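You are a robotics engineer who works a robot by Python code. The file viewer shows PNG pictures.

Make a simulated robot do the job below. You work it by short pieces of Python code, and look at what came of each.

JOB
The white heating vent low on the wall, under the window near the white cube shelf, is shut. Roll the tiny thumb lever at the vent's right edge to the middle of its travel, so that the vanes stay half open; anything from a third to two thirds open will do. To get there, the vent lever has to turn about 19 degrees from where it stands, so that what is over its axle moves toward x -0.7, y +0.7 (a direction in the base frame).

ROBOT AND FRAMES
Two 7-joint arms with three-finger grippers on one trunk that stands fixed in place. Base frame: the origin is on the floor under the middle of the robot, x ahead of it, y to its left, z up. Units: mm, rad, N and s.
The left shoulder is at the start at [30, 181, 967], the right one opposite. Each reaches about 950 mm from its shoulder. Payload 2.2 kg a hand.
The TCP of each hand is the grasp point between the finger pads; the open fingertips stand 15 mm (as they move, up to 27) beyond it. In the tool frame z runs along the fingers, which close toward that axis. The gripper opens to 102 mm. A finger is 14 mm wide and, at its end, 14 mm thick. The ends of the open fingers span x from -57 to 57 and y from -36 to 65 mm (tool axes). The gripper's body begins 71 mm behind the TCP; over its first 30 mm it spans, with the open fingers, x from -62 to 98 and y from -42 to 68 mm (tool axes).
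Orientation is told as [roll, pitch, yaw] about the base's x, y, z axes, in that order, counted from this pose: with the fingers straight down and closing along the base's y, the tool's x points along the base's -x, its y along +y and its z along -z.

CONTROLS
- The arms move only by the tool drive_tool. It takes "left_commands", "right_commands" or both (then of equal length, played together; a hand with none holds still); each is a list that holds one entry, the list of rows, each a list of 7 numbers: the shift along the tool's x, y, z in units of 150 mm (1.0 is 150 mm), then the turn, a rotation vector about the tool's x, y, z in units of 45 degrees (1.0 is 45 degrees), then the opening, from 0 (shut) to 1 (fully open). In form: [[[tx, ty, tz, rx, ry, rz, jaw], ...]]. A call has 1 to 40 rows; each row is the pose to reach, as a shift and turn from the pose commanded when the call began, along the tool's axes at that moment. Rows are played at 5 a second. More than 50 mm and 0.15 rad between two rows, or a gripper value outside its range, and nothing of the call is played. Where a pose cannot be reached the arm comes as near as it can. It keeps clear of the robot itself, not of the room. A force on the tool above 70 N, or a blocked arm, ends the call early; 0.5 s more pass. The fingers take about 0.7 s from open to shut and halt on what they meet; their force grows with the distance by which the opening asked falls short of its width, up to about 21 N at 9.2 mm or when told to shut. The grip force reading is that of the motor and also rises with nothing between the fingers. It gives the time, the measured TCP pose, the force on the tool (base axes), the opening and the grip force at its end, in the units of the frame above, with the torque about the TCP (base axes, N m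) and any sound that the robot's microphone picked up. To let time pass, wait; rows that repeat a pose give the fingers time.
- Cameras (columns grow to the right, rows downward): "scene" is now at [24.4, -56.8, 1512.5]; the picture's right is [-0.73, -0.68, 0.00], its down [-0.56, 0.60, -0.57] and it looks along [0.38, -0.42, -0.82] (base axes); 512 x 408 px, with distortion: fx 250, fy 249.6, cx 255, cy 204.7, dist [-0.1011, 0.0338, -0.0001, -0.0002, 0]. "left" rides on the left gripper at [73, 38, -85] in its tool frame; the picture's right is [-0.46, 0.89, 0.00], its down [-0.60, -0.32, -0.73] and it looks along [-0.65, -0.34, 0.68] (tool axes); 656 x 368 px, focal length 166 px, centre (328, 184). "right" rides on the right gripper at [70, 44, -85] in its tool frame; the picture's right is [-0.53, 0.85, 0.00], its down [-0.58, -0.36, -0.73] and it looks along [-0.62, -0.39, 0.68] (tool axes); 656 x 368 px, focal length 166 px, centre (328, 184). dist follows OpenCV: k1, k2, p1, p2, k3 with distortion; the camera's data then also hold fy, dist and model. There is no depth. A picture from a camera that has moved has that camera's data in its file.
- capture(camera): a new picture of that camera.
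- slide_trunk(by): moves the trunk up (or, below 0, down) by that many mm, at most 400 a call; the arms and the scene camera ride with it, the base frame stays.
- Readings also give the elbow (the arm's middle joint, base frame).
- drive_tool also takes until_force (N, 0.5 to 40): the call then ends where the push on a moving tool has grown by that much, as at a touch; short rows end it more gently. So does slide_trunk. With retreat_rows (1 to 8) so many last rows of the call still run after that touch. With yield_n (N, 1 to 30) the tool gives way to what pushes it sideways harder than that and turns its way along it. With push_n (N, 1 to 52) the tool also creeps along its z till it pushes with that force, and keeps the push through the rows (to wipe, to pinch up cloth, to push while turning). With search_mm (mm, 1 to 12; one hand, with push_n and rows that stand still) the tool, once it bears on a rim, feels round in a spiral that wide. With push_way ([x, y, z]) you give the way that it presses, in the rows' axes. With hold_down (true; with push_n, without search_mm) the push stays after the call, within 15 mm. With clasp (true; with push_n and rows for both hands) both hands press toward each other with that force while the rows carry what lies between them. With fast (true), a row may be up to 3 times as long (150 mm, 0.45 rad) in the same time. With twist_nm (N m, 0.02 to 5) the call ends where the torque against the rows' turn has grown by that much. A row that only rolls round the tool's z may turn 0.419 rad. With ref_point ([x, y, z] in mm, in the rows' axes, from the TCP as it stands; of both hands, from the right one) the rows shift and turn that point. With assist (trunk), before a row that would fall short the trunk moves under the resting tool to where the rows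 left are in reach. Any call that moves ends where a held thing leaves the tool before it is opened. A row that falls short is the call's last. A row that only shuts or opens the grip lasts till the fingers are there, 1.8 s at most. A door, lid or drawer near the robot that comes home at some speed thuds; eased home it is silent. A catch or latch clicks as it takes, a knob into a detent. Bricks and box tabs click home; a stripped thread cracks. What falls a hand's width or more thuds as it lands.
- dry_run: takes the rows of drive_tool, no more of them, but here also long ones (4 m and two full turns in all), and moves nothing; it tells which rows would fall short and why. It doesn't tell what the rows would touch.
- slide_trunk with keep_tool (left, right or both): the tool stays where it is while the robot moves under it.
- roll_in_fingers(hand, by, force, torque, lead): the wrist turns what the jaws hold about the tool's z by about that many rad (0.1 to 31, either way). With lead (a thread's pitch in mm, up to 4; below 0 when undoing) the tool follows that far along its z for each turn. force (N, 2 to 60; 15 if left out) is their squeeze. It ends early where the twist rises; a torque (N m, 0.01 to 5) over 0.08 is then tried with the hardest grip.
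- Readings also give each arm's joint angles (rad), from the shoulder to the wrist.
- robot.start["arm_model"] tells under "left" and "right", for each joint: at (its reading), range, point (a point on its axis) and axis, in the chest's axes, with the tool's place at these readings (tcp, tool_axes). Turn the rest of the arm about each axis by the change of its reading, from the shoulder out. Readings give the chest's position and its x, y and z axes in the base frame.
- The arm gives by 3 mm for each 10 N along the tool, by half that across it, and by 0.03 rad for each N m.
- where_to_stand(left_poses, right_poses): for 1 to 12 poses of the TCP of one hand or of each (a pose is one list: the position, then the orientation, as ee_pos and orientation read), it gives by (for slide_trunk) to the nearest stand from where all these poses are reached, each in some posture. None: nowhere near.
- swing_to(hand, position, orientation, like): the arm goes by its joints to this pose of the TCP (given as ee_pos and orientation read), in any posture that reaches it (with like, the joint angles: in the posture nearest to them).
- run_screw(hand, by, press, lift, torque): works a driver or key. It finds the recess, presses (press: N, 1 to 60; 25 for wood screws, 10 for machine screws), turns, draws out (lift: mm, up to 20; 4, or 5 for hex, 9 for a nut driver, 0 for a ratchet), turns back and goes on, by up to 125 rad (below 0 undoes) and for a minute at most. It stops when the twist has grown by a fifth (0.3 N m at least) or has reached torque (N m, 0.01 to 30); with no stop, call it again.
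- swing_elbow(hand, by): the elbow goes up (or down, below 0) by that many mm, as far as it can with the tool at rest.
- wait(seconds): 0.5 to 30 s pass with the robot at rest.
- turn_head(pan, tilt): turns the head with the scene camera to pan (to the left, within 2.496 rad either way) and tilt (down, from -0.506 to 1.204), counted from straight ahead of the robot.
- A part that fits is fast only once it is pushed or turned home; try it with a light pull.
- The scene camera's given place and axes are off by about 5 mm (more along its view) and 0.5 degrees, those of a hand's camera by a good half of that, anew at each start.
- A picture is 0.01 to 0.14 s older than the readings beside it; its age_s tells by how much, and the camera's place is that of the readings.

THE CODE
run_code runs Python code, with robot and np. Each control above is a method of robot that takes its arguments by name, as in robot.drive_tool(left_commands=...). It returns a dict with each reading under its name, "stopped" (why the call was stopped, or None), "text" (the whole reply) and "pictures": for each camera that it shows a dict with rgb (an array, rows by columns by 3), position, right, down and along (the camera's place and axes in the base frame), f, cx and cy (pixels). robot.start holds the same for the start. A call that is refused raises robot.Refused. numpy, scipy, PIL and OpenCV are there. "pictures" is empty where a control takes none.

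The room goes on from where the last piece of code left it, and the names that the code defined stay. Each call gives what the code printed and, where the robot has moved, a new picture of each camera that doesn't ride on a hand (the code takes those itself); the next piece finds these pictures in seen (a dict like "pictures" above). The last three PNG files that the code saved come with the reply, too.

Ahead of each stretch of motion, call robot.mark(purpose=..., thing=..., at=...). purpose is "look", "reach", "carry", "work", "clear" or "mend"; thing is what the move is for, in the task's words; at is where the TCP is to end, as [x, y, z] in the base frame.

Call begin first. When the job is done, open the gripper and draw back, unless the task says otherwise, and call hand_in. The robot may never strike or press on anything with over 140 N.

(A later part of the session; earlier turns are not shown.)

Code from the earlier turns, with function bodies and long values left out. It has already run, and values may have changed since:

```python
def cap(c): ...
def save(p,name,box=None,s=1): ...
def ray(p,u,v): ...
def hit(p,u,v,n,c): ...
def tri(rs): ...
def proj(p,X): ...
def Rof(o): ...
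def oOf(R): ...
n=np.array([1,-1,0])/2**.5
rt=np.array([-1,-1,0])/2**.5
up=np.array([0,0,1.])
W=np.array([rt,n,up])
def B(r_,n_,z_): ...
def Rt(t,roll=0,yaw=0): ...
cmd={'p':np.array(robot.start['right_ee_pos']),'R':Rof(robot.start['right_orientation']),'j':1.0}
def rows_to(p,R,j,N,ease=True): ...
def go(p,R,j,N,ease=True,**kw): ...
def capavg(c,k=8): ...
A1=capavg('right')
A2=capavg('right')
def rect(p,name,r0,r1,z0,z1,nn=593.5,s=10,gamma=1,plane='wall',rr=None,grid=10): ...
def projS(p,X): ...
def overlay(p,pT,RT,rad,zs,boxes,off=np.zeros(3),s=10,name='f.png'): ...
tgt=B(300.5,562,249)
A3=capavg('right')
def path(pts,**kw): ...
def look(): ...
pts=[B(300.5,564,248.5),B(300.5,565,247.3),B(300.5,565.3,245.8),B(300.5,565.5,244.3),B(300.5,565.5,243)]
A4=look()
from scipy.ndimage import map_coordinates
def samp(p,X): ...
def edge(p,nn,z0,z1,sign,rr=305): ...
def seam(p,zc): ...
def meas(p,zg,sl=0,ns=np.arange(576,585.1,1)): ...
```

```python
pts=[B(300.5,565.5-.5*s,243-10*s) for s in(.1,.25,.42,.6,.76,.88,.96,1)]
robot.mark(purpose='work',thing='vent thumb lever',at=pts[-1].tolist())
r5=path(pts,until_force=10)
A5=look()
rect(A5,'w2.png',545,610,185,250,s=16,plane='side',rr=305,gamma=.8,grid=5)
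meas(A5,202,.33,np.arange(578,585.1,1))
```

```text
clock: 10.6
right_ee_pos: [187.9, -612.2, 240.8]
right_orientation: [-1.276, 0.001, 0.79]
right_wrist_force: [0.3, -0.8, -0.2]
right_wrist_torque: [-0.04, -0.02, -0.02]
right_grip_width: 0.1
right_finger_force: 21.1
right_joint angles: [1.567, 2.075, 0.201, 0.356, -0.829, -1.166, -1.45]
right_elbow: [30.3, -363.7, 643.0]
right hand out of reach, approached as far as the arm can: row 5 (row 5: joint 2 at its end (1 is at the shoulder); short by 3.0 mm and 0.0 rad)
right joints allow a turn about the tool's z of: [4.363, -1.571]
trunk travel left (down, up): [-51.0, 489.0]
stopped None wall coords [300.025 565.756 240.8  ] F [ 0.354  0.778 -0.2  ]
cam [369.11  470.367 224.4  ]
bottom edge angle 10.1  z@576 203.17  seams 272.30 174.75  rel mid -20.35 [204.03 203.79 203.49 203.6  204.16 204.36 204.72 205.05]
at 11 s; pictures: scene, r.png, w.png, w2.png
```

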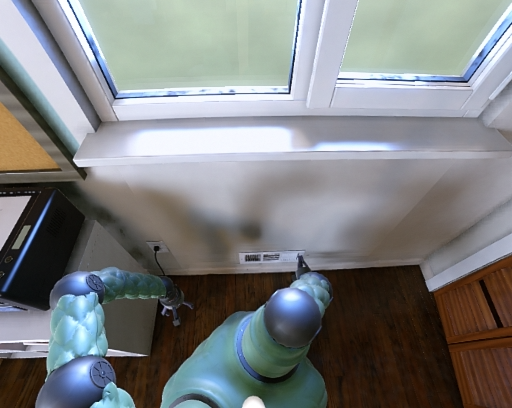

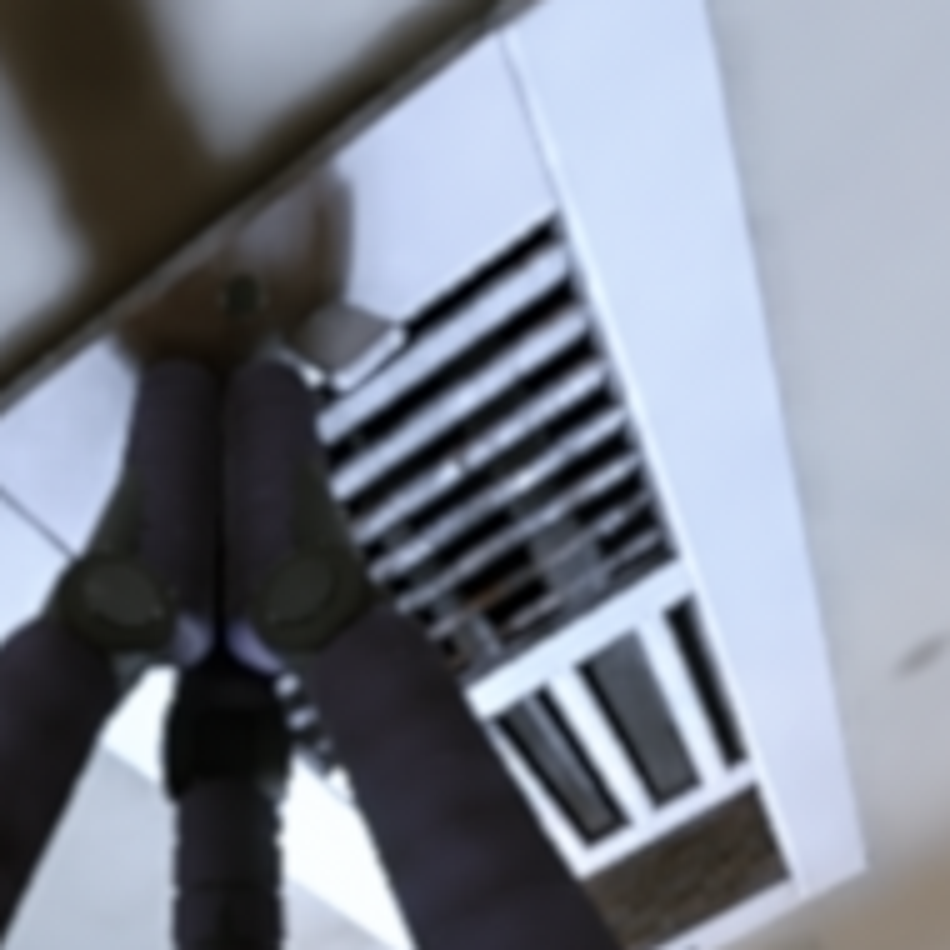

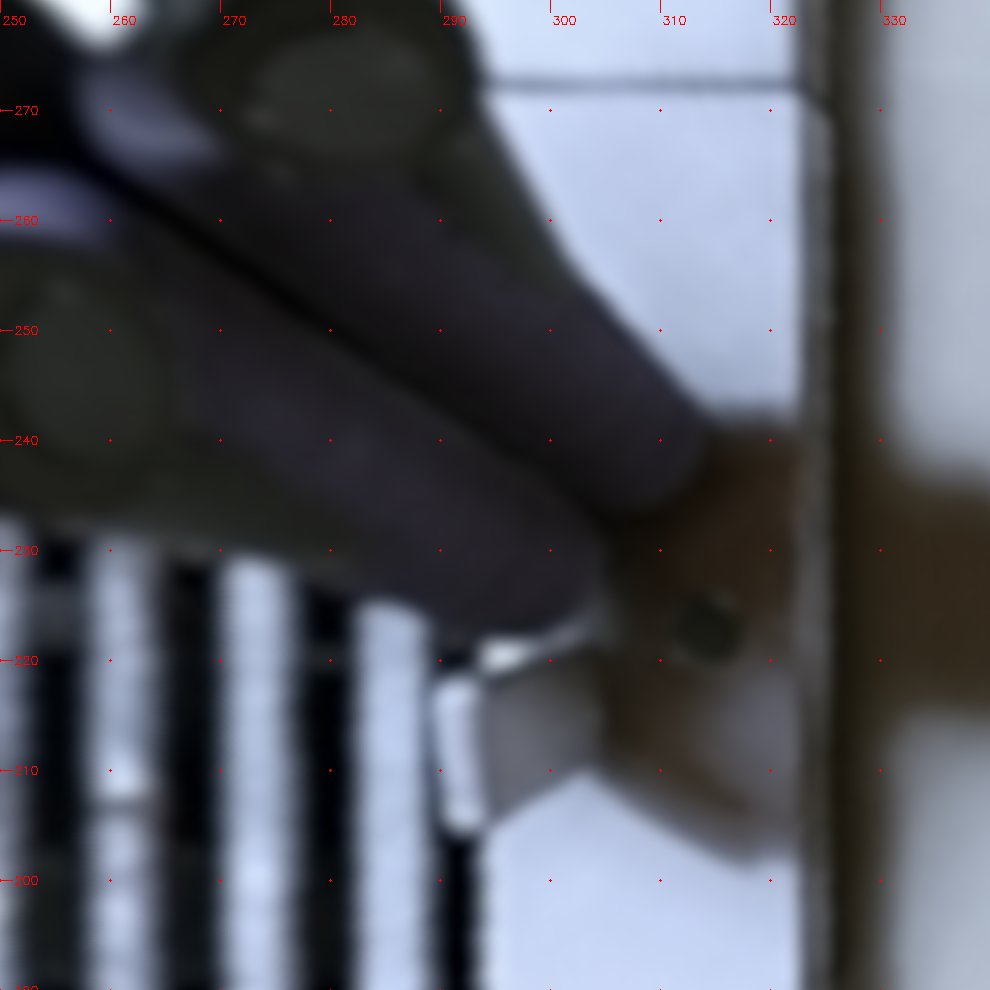

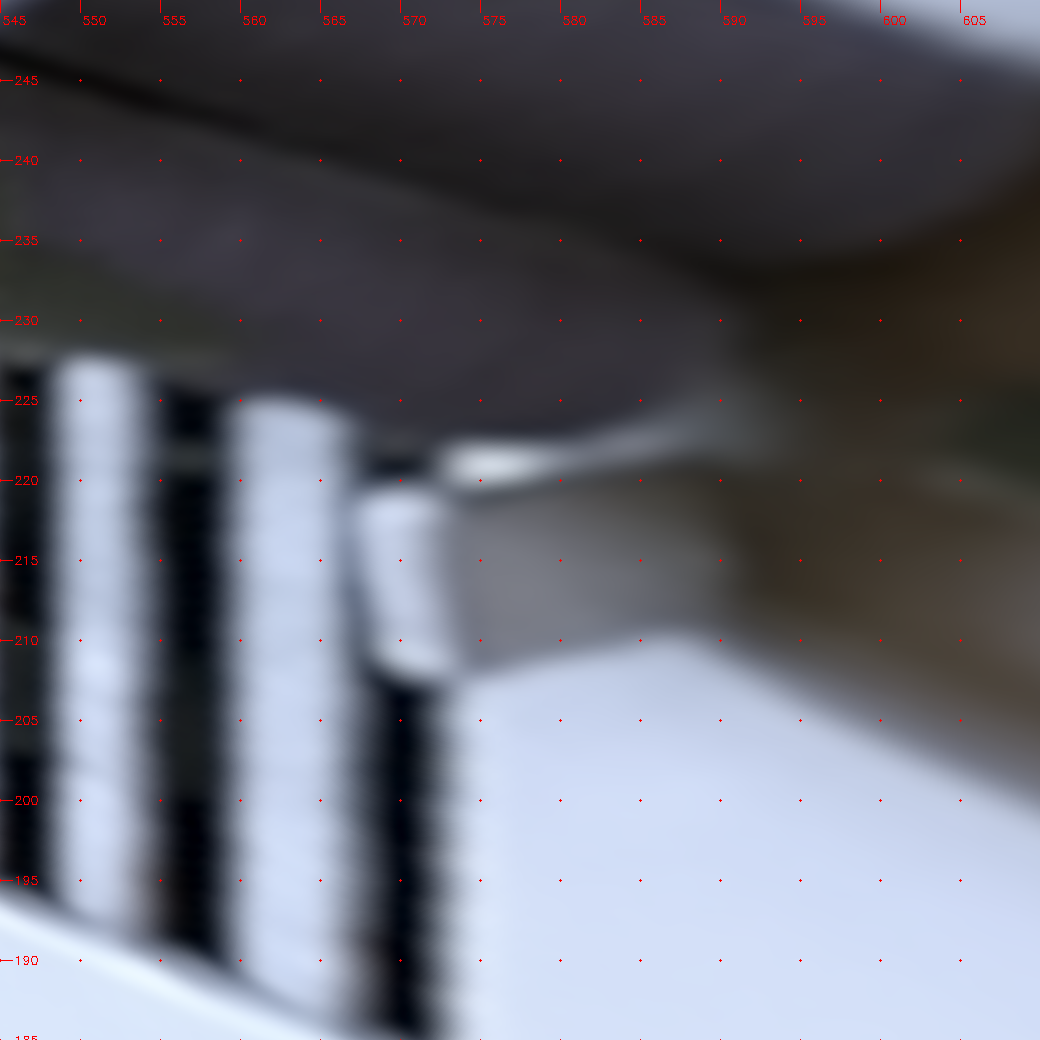

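```python
meas(A5,207.8,.22)
def dz(d): return [*map(float,cmd['R'].T@(up*d)/150),0,0,0,0]
for d in(2,0,-2,-4,-6,-10): print(d,robot.dry_run(right_commands=[[dz(d)]])['text'])
```

```text
bottom edge angle 12.0  z@576 207.87  seams 272.30 174.75  rel mid -15.66 [207.8  208.04 208.35 208.6  208.78 208.93 209.11 209.27 209.52 209.87]
2 every row is in reach
0 every row is in reach
-2 every row is in reach
-4 right hand would fall short: row 1 (row 1: joint 2 at its end (1 is at the shoulder); short by 4.0 mm and 0.0 rad; the last pose is in reach with the trunk moved by -50.0 mm; with assist the robot looks for a place from which the rows are in reach)
-6 right hand would fall short: row 1 (row 1: joint 2 at its end (1 is at the shoulder); short by 6.0 mm and 0.0 rad; the last pose is in reach with the trunk moved by -50.0 mm; with assist the robot looks for a place from which the rows are in reach)
-10 right hand would fall short: row 1 (row 1: joint 2 at its end (1 is at the shoulder); short by 10.0 mm and 0.0 rad; the last pose is in reach with the trunk moved by -50.0 mm; with assist the robot looks for a place from which the rows are in reach)
at 11 s; pictures: scene
```

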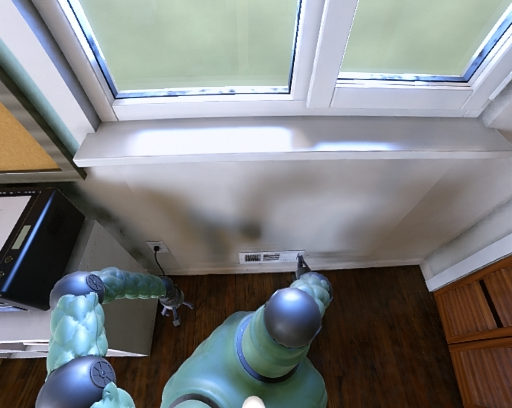

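```python
robot.mark(purpose='work',thing='vent thumb lever',at=(np.array(r5['right_ee_pos'])-6*up).tolist())
r6=robot.slide_trunk(by=-6,until_force=10); print(r6['text'],r6['stopped'],W@np.array(r6['right_ee_pos']))
A6=look()
rect(A6,'w2.png',545,610,185,250,s=16,plane='side',rr=305,gamma=.8,grid=5)
zg=edge(A6,578,195,212,-1);print(zg)
meas(A6,zg-.6,.33,np.arange(577,585.1,1))
```

```text
clock: 11.8
left_ee_pos: [418.1, -24.8, 429.3]
left_orientation: [0.002, 0.003, 0.001]
left_wrist_force: [1.0, -0.3, -0.3]
left_wrist_torque: [-0.01, 0.01, 0.01]
left_grip_width: 100.0
left_finger_force: 0.1
left_joint angles: [-0.223, 1.293, 0.398, 1.457, -1.363, 0.349, 1.588]
left_elbow: [380.6, 103.4, 982.8]
right_ee_pos: [188.3, -611.0, 233.8]
right_orientation: [-1.274, 0.001, 0.79]
right_wrist_force: [0.3, 0.8, 0.6]
right_wrist_torque: [-0.03, 0.05, 0.02]
right_grip_width: 0.1
right_finger_force: 20.2
right_joint angles: [1.567, 2.073, 0.216, 0.333, -0.831, -1.159, -1.445]
right_elbow: [30.1, -360.2, 637.5]
trunk travel left (down, up): [-45.0, 495.0]
chest position: [1.9, -2.4, 961.0]
chest axes: [[1.0, 0.0, -0.0021], [0.0, 1.0, 0.0018], [0.0021, -0.0018, 1.0]]
head pan, tilt: [-0.826, 0.965] None [298.894 565.19  233.8  ]
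cam [369.11  470.933 218.7  ]
201.81615243066628
bottom edge angle 16.7  z@576 201.10  seams 272.90 176.00  rel mid -23.35 [201.64 201.82 201.95 202.1  202.33 202.73 203.23 203.58 204.03]
at 12 s; pictures: scene, r.png, w.png, w2.png
```

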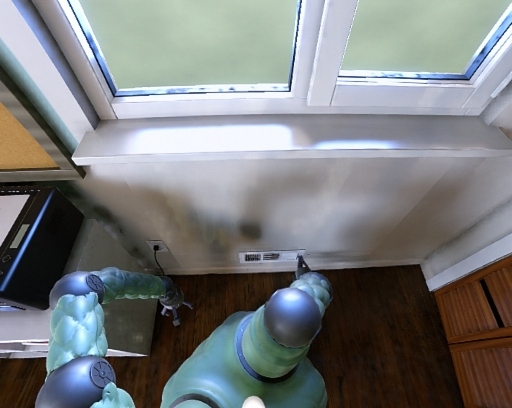

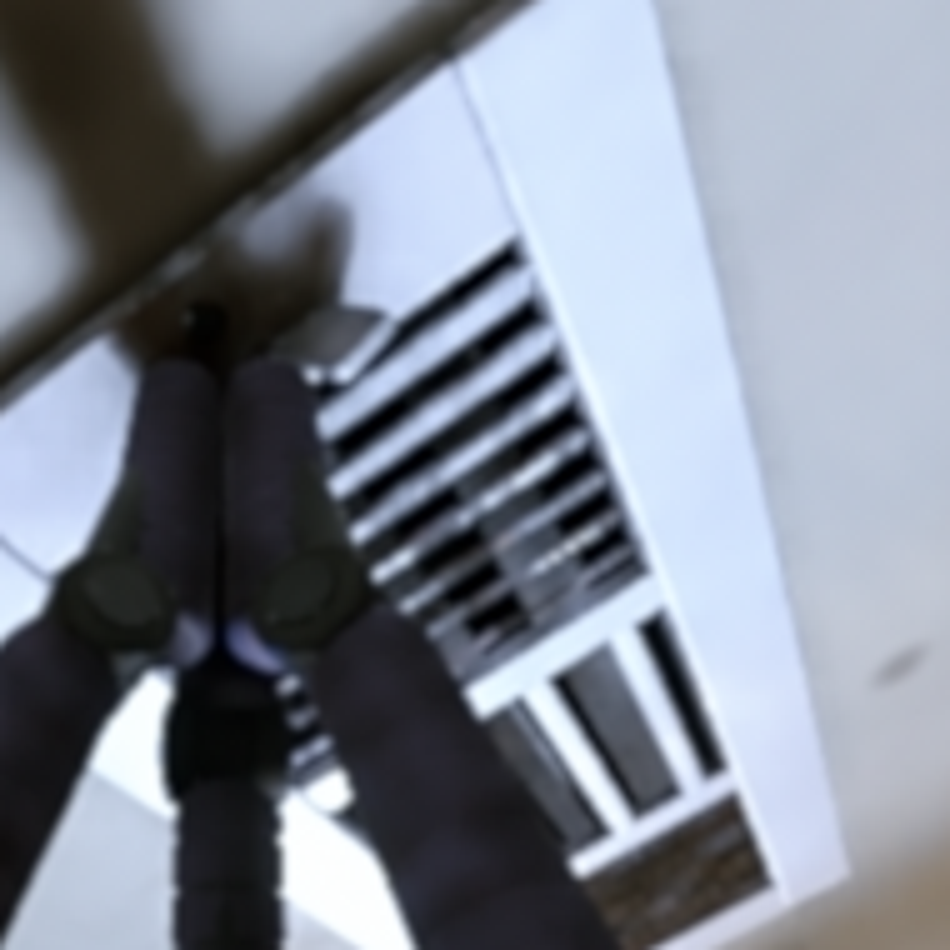

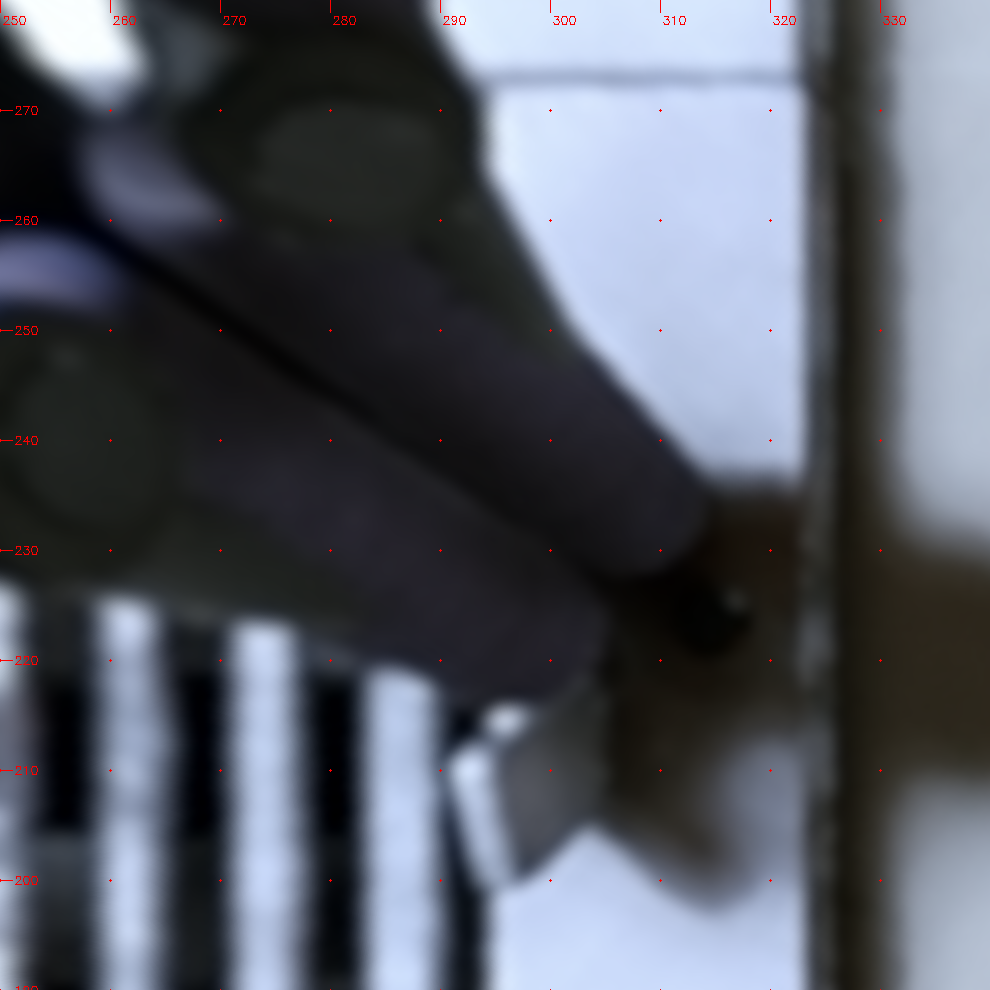

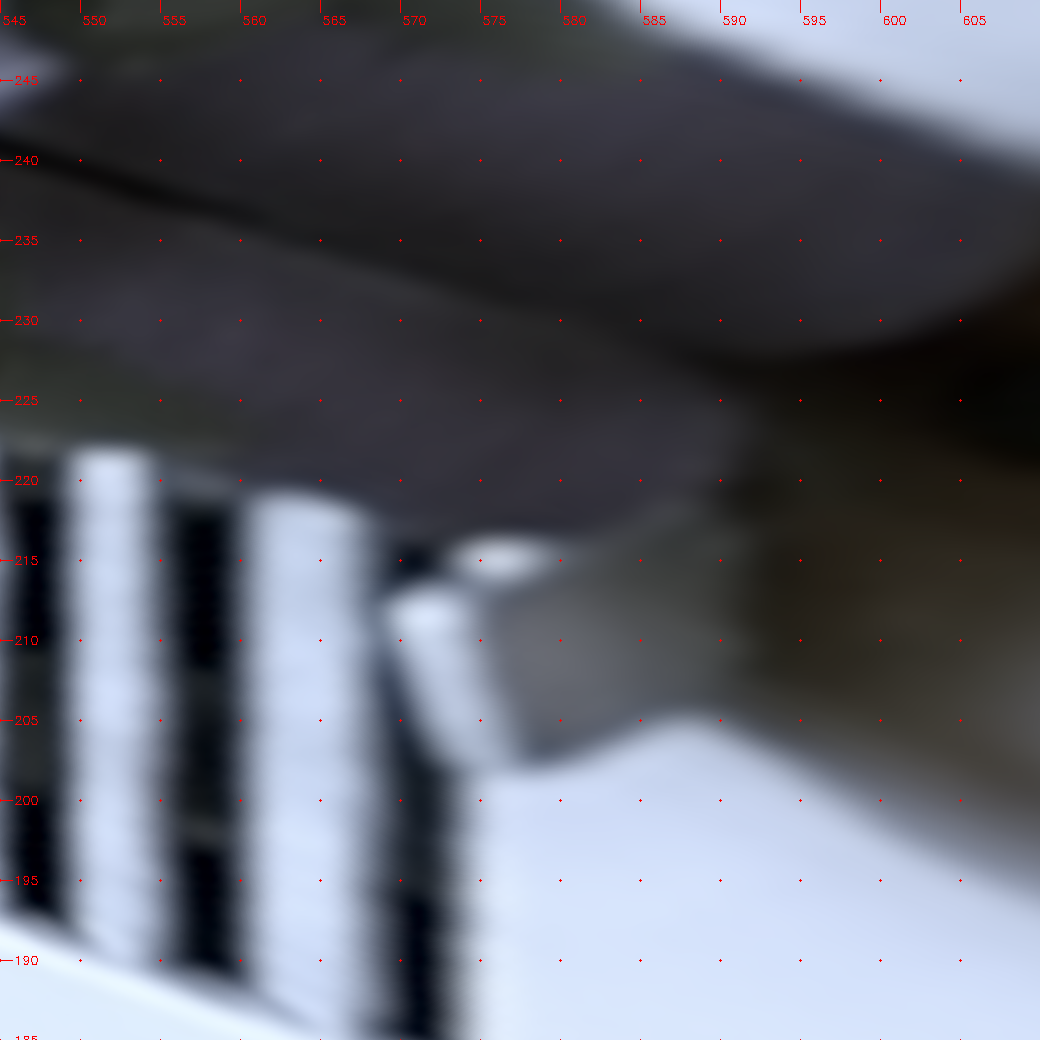

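```python
p0=np.array(r6['right_ee_pos']);Rc=Rof(r6['right_orientation'])
D=-100*n+55*up;rows=[];N=12
for i in range(1,N+1):
    s=i/N;s=s*s*(3-2*s)
    rows.append([*map(float,Rc.T@(D*s)/150),0,0,0,float(np.clip((i-5)/6,0,1))])
d=robot.dry_run(right_commands=[rows]);print(d['text']);assert 'every row' in d['text']
robot.mark(purpose='clear',thing='vent thumb lever',at=(p0+D).tolist())
r7=robot.drive_tool(right_commands=[rows]);print(r7['text'])
A7=capavg('right');print(W@A7['position'])
save(A7,'r.png',None,2)
rect(A7,'w.png',-40,340,135,310,s=3.5,nn=591,grid=20)
rect(A7,'w2.png',545,610,185,250,s=16,plane='side',rr=305,gamma=1,grid=5);
```

```text
every row is in reach
clock: 14.7
left_ee_pos: [418.2, -24.9, 429.1]
left_orientation: [0.002, 0.003, 0.001]
left_wrist_force: [0.2, 0.1, 0.1]
left_wrist_torque: [0.01, -0.02, 0.02]
left_grip_width: 100.0
left_finger_force: 0.0
left_joint angles: [-0.223, 1.295, 0.396, 1.457, -1.361, 0.349, 1.587]
left_elbow: [380.5, 102.7, 980.8]
right_ee_pos: [118.9, -540.3, 290.7]
right_orientation: [-1.271, 0.003, 0.783]
right_wrist_force: [-0.1, -0.4, 0.3]
right_wrist_torque: [0.0, -0.01, -0.01]
right_grip_width: 99.9
right_finger_force: 0.0
right_joint angles: [1.737, 1.628, 0.661, 0.665, -0.923, -1.414, -1.67]
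right_elbow: [-20.1, -405.5, 707.8]
right joints allow a turn about the tool's z of: [4.712, -1.396]
trunk travel left (down, up): [-45.0, 495.0]
chest position: [1.7, -2.4, 961.0]
chest axes: [[1.0, 0.0, -0.0018], [0.0, 1.0, 0.0018], [0.0018, -0.0018, 1.0]]
head pan, tilt: [-0.826, 0.965]
[368.827 372.08  274.3  ]
at 15 s; pictures: scene, r.png, w.png, w2.png
```

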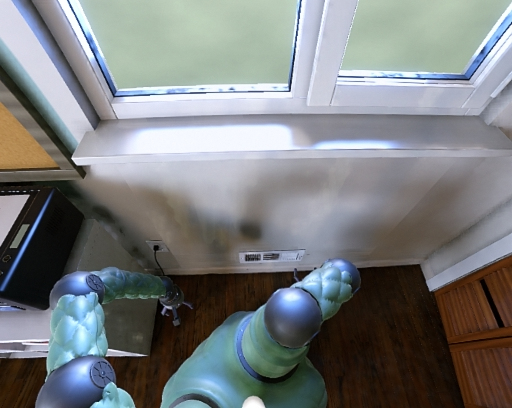

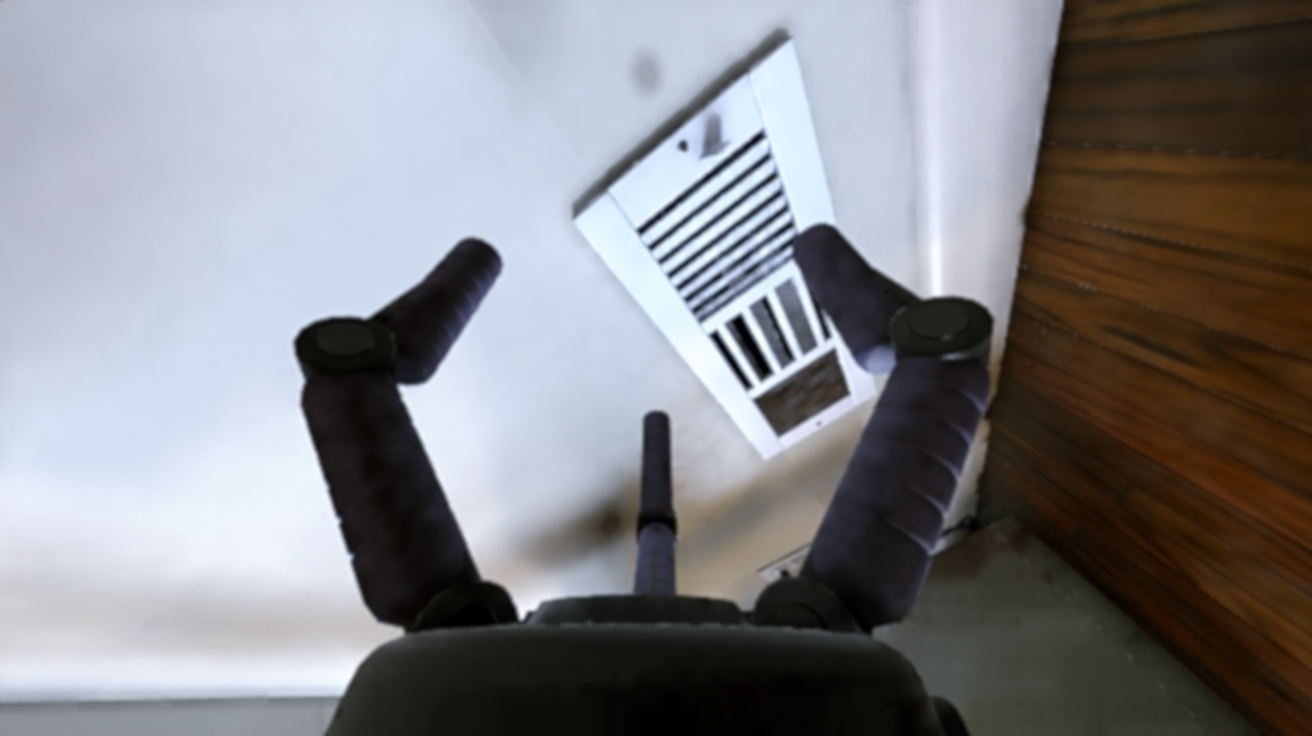

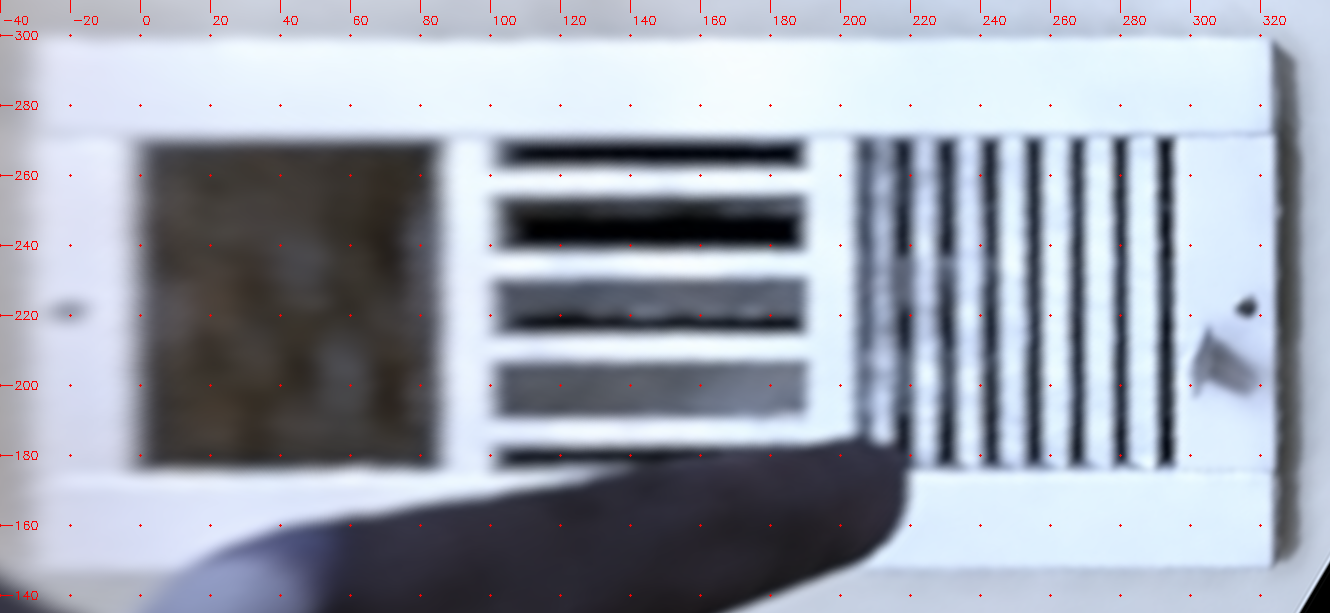

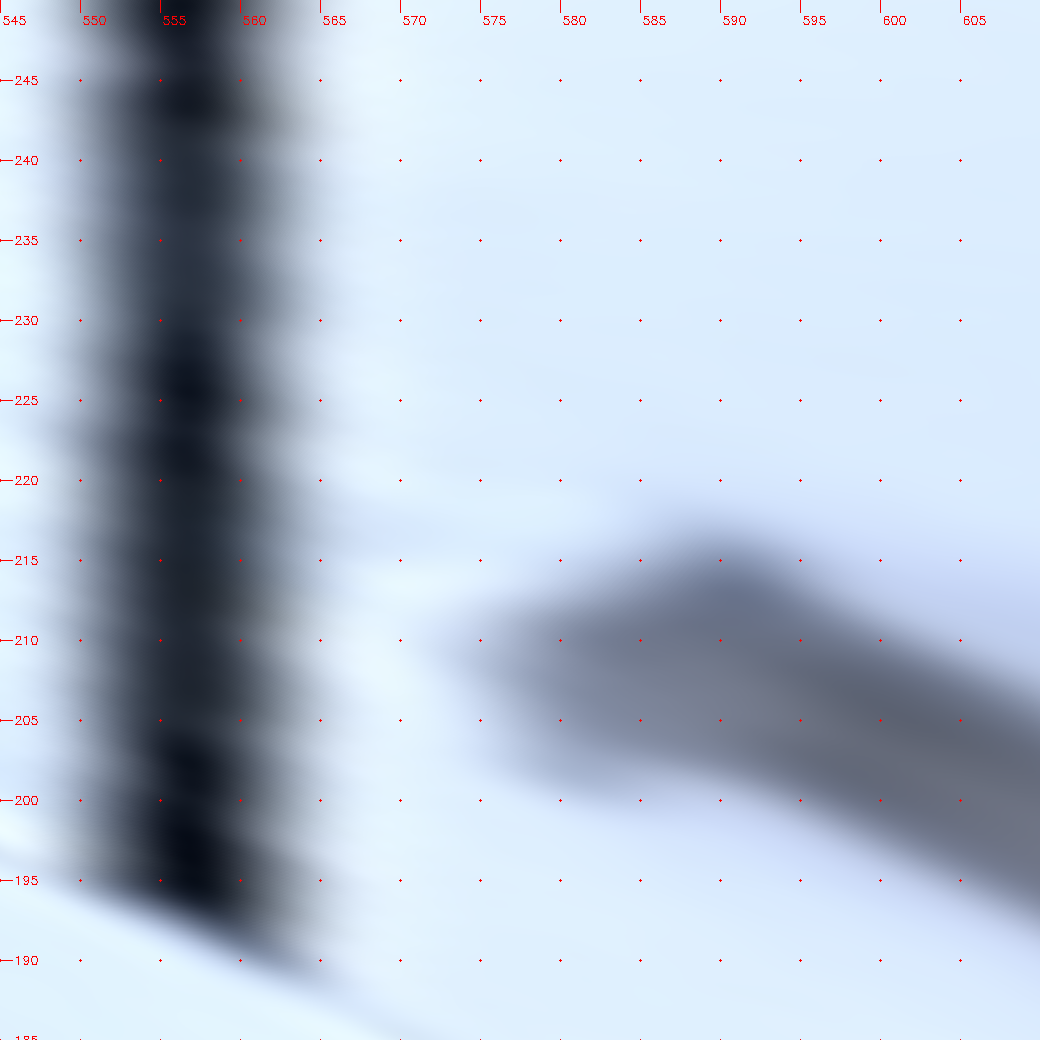

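```python
robot.wait(seconds=3)
A8=capavg('right')
for nm,p,lo,hi in(('start',A1,224,234),('after',A7,209,219),('later',A8,209,219)):
    m=(seam(p,272)+seam(p,175))/2
    print(nm,round(m,2),[round(edge(p,a,lo,hi,1)-m,2) for a in(580,583,586,589)])
print('max diff round lever',np.abs(A8['rgb']-A7['rgb'])[55:85,335:370].max())
# end-face tilt in the close views
for nm,p,zc in(('A2',A2,220.6),('A3',A3,222.4),('A4',A4,217),('A5',A5,213.3),('A6',A6,207.2)):
    zs=np.arange(zc-3.5,zc+3.6,.5);e=[]
    for z in zs:
        a=np.arange(570,581,.05);g=-np.gradient(samp(p,305*rt+a[:,None]*n+z*up));w=np.clip(g-.5*g.max(),0,None);e.append((w*a).sum()/w.sum())
    k,b=np.polyfit(zs-zc,e,1);print(nm,'end face tilt %.1f at n %.1f'%(-np.degrees(np.arctan(k)),b))
meas(A6,201.2,.33,np.arange(580,586.1,.5))
```

```text
start 224.15 [np.float64(5.24), np.float64(4.93), np.float64(4.82), np.float64(4.76)]
after 223.85 [np.float64(-11.53), np.float64(-10.51), np.float64(-9.24), np.float64(-8.11)]
later 223.53 [np.float64(-10.92), np.float64(-11.01), np.float64(-9.51), np.float64(-7.8)]
max diff round lever 44.375
A2 end face tilt 2.9 at n 572.7
A3 end face tilt 0.1 at n 571.5
A4 end face tilt 6.4 at n 572.3
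A5 end face tilt 11.4 at n 572.2
A6 end face tilt 21.1 at n 575.4
bottom edge angle 22.4  z@576 200.32  seams 272.90 176.00  rel mid -24.13 [202.1  202.2  202.32 202.5  202.73 203.   203.23 203.41 203.58 203.79
 204.03 204.27 204.49]
at 18 s; pictures: scene
```

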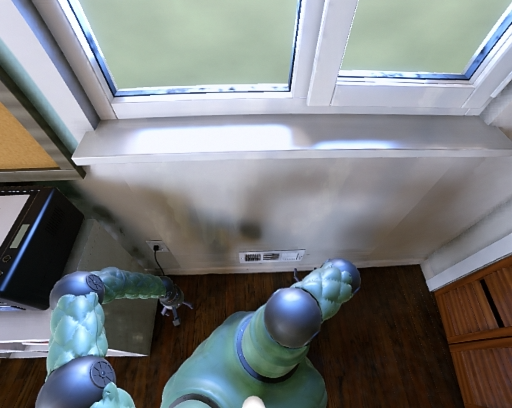

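Request:
hand_in()

```text
Handed in.
```

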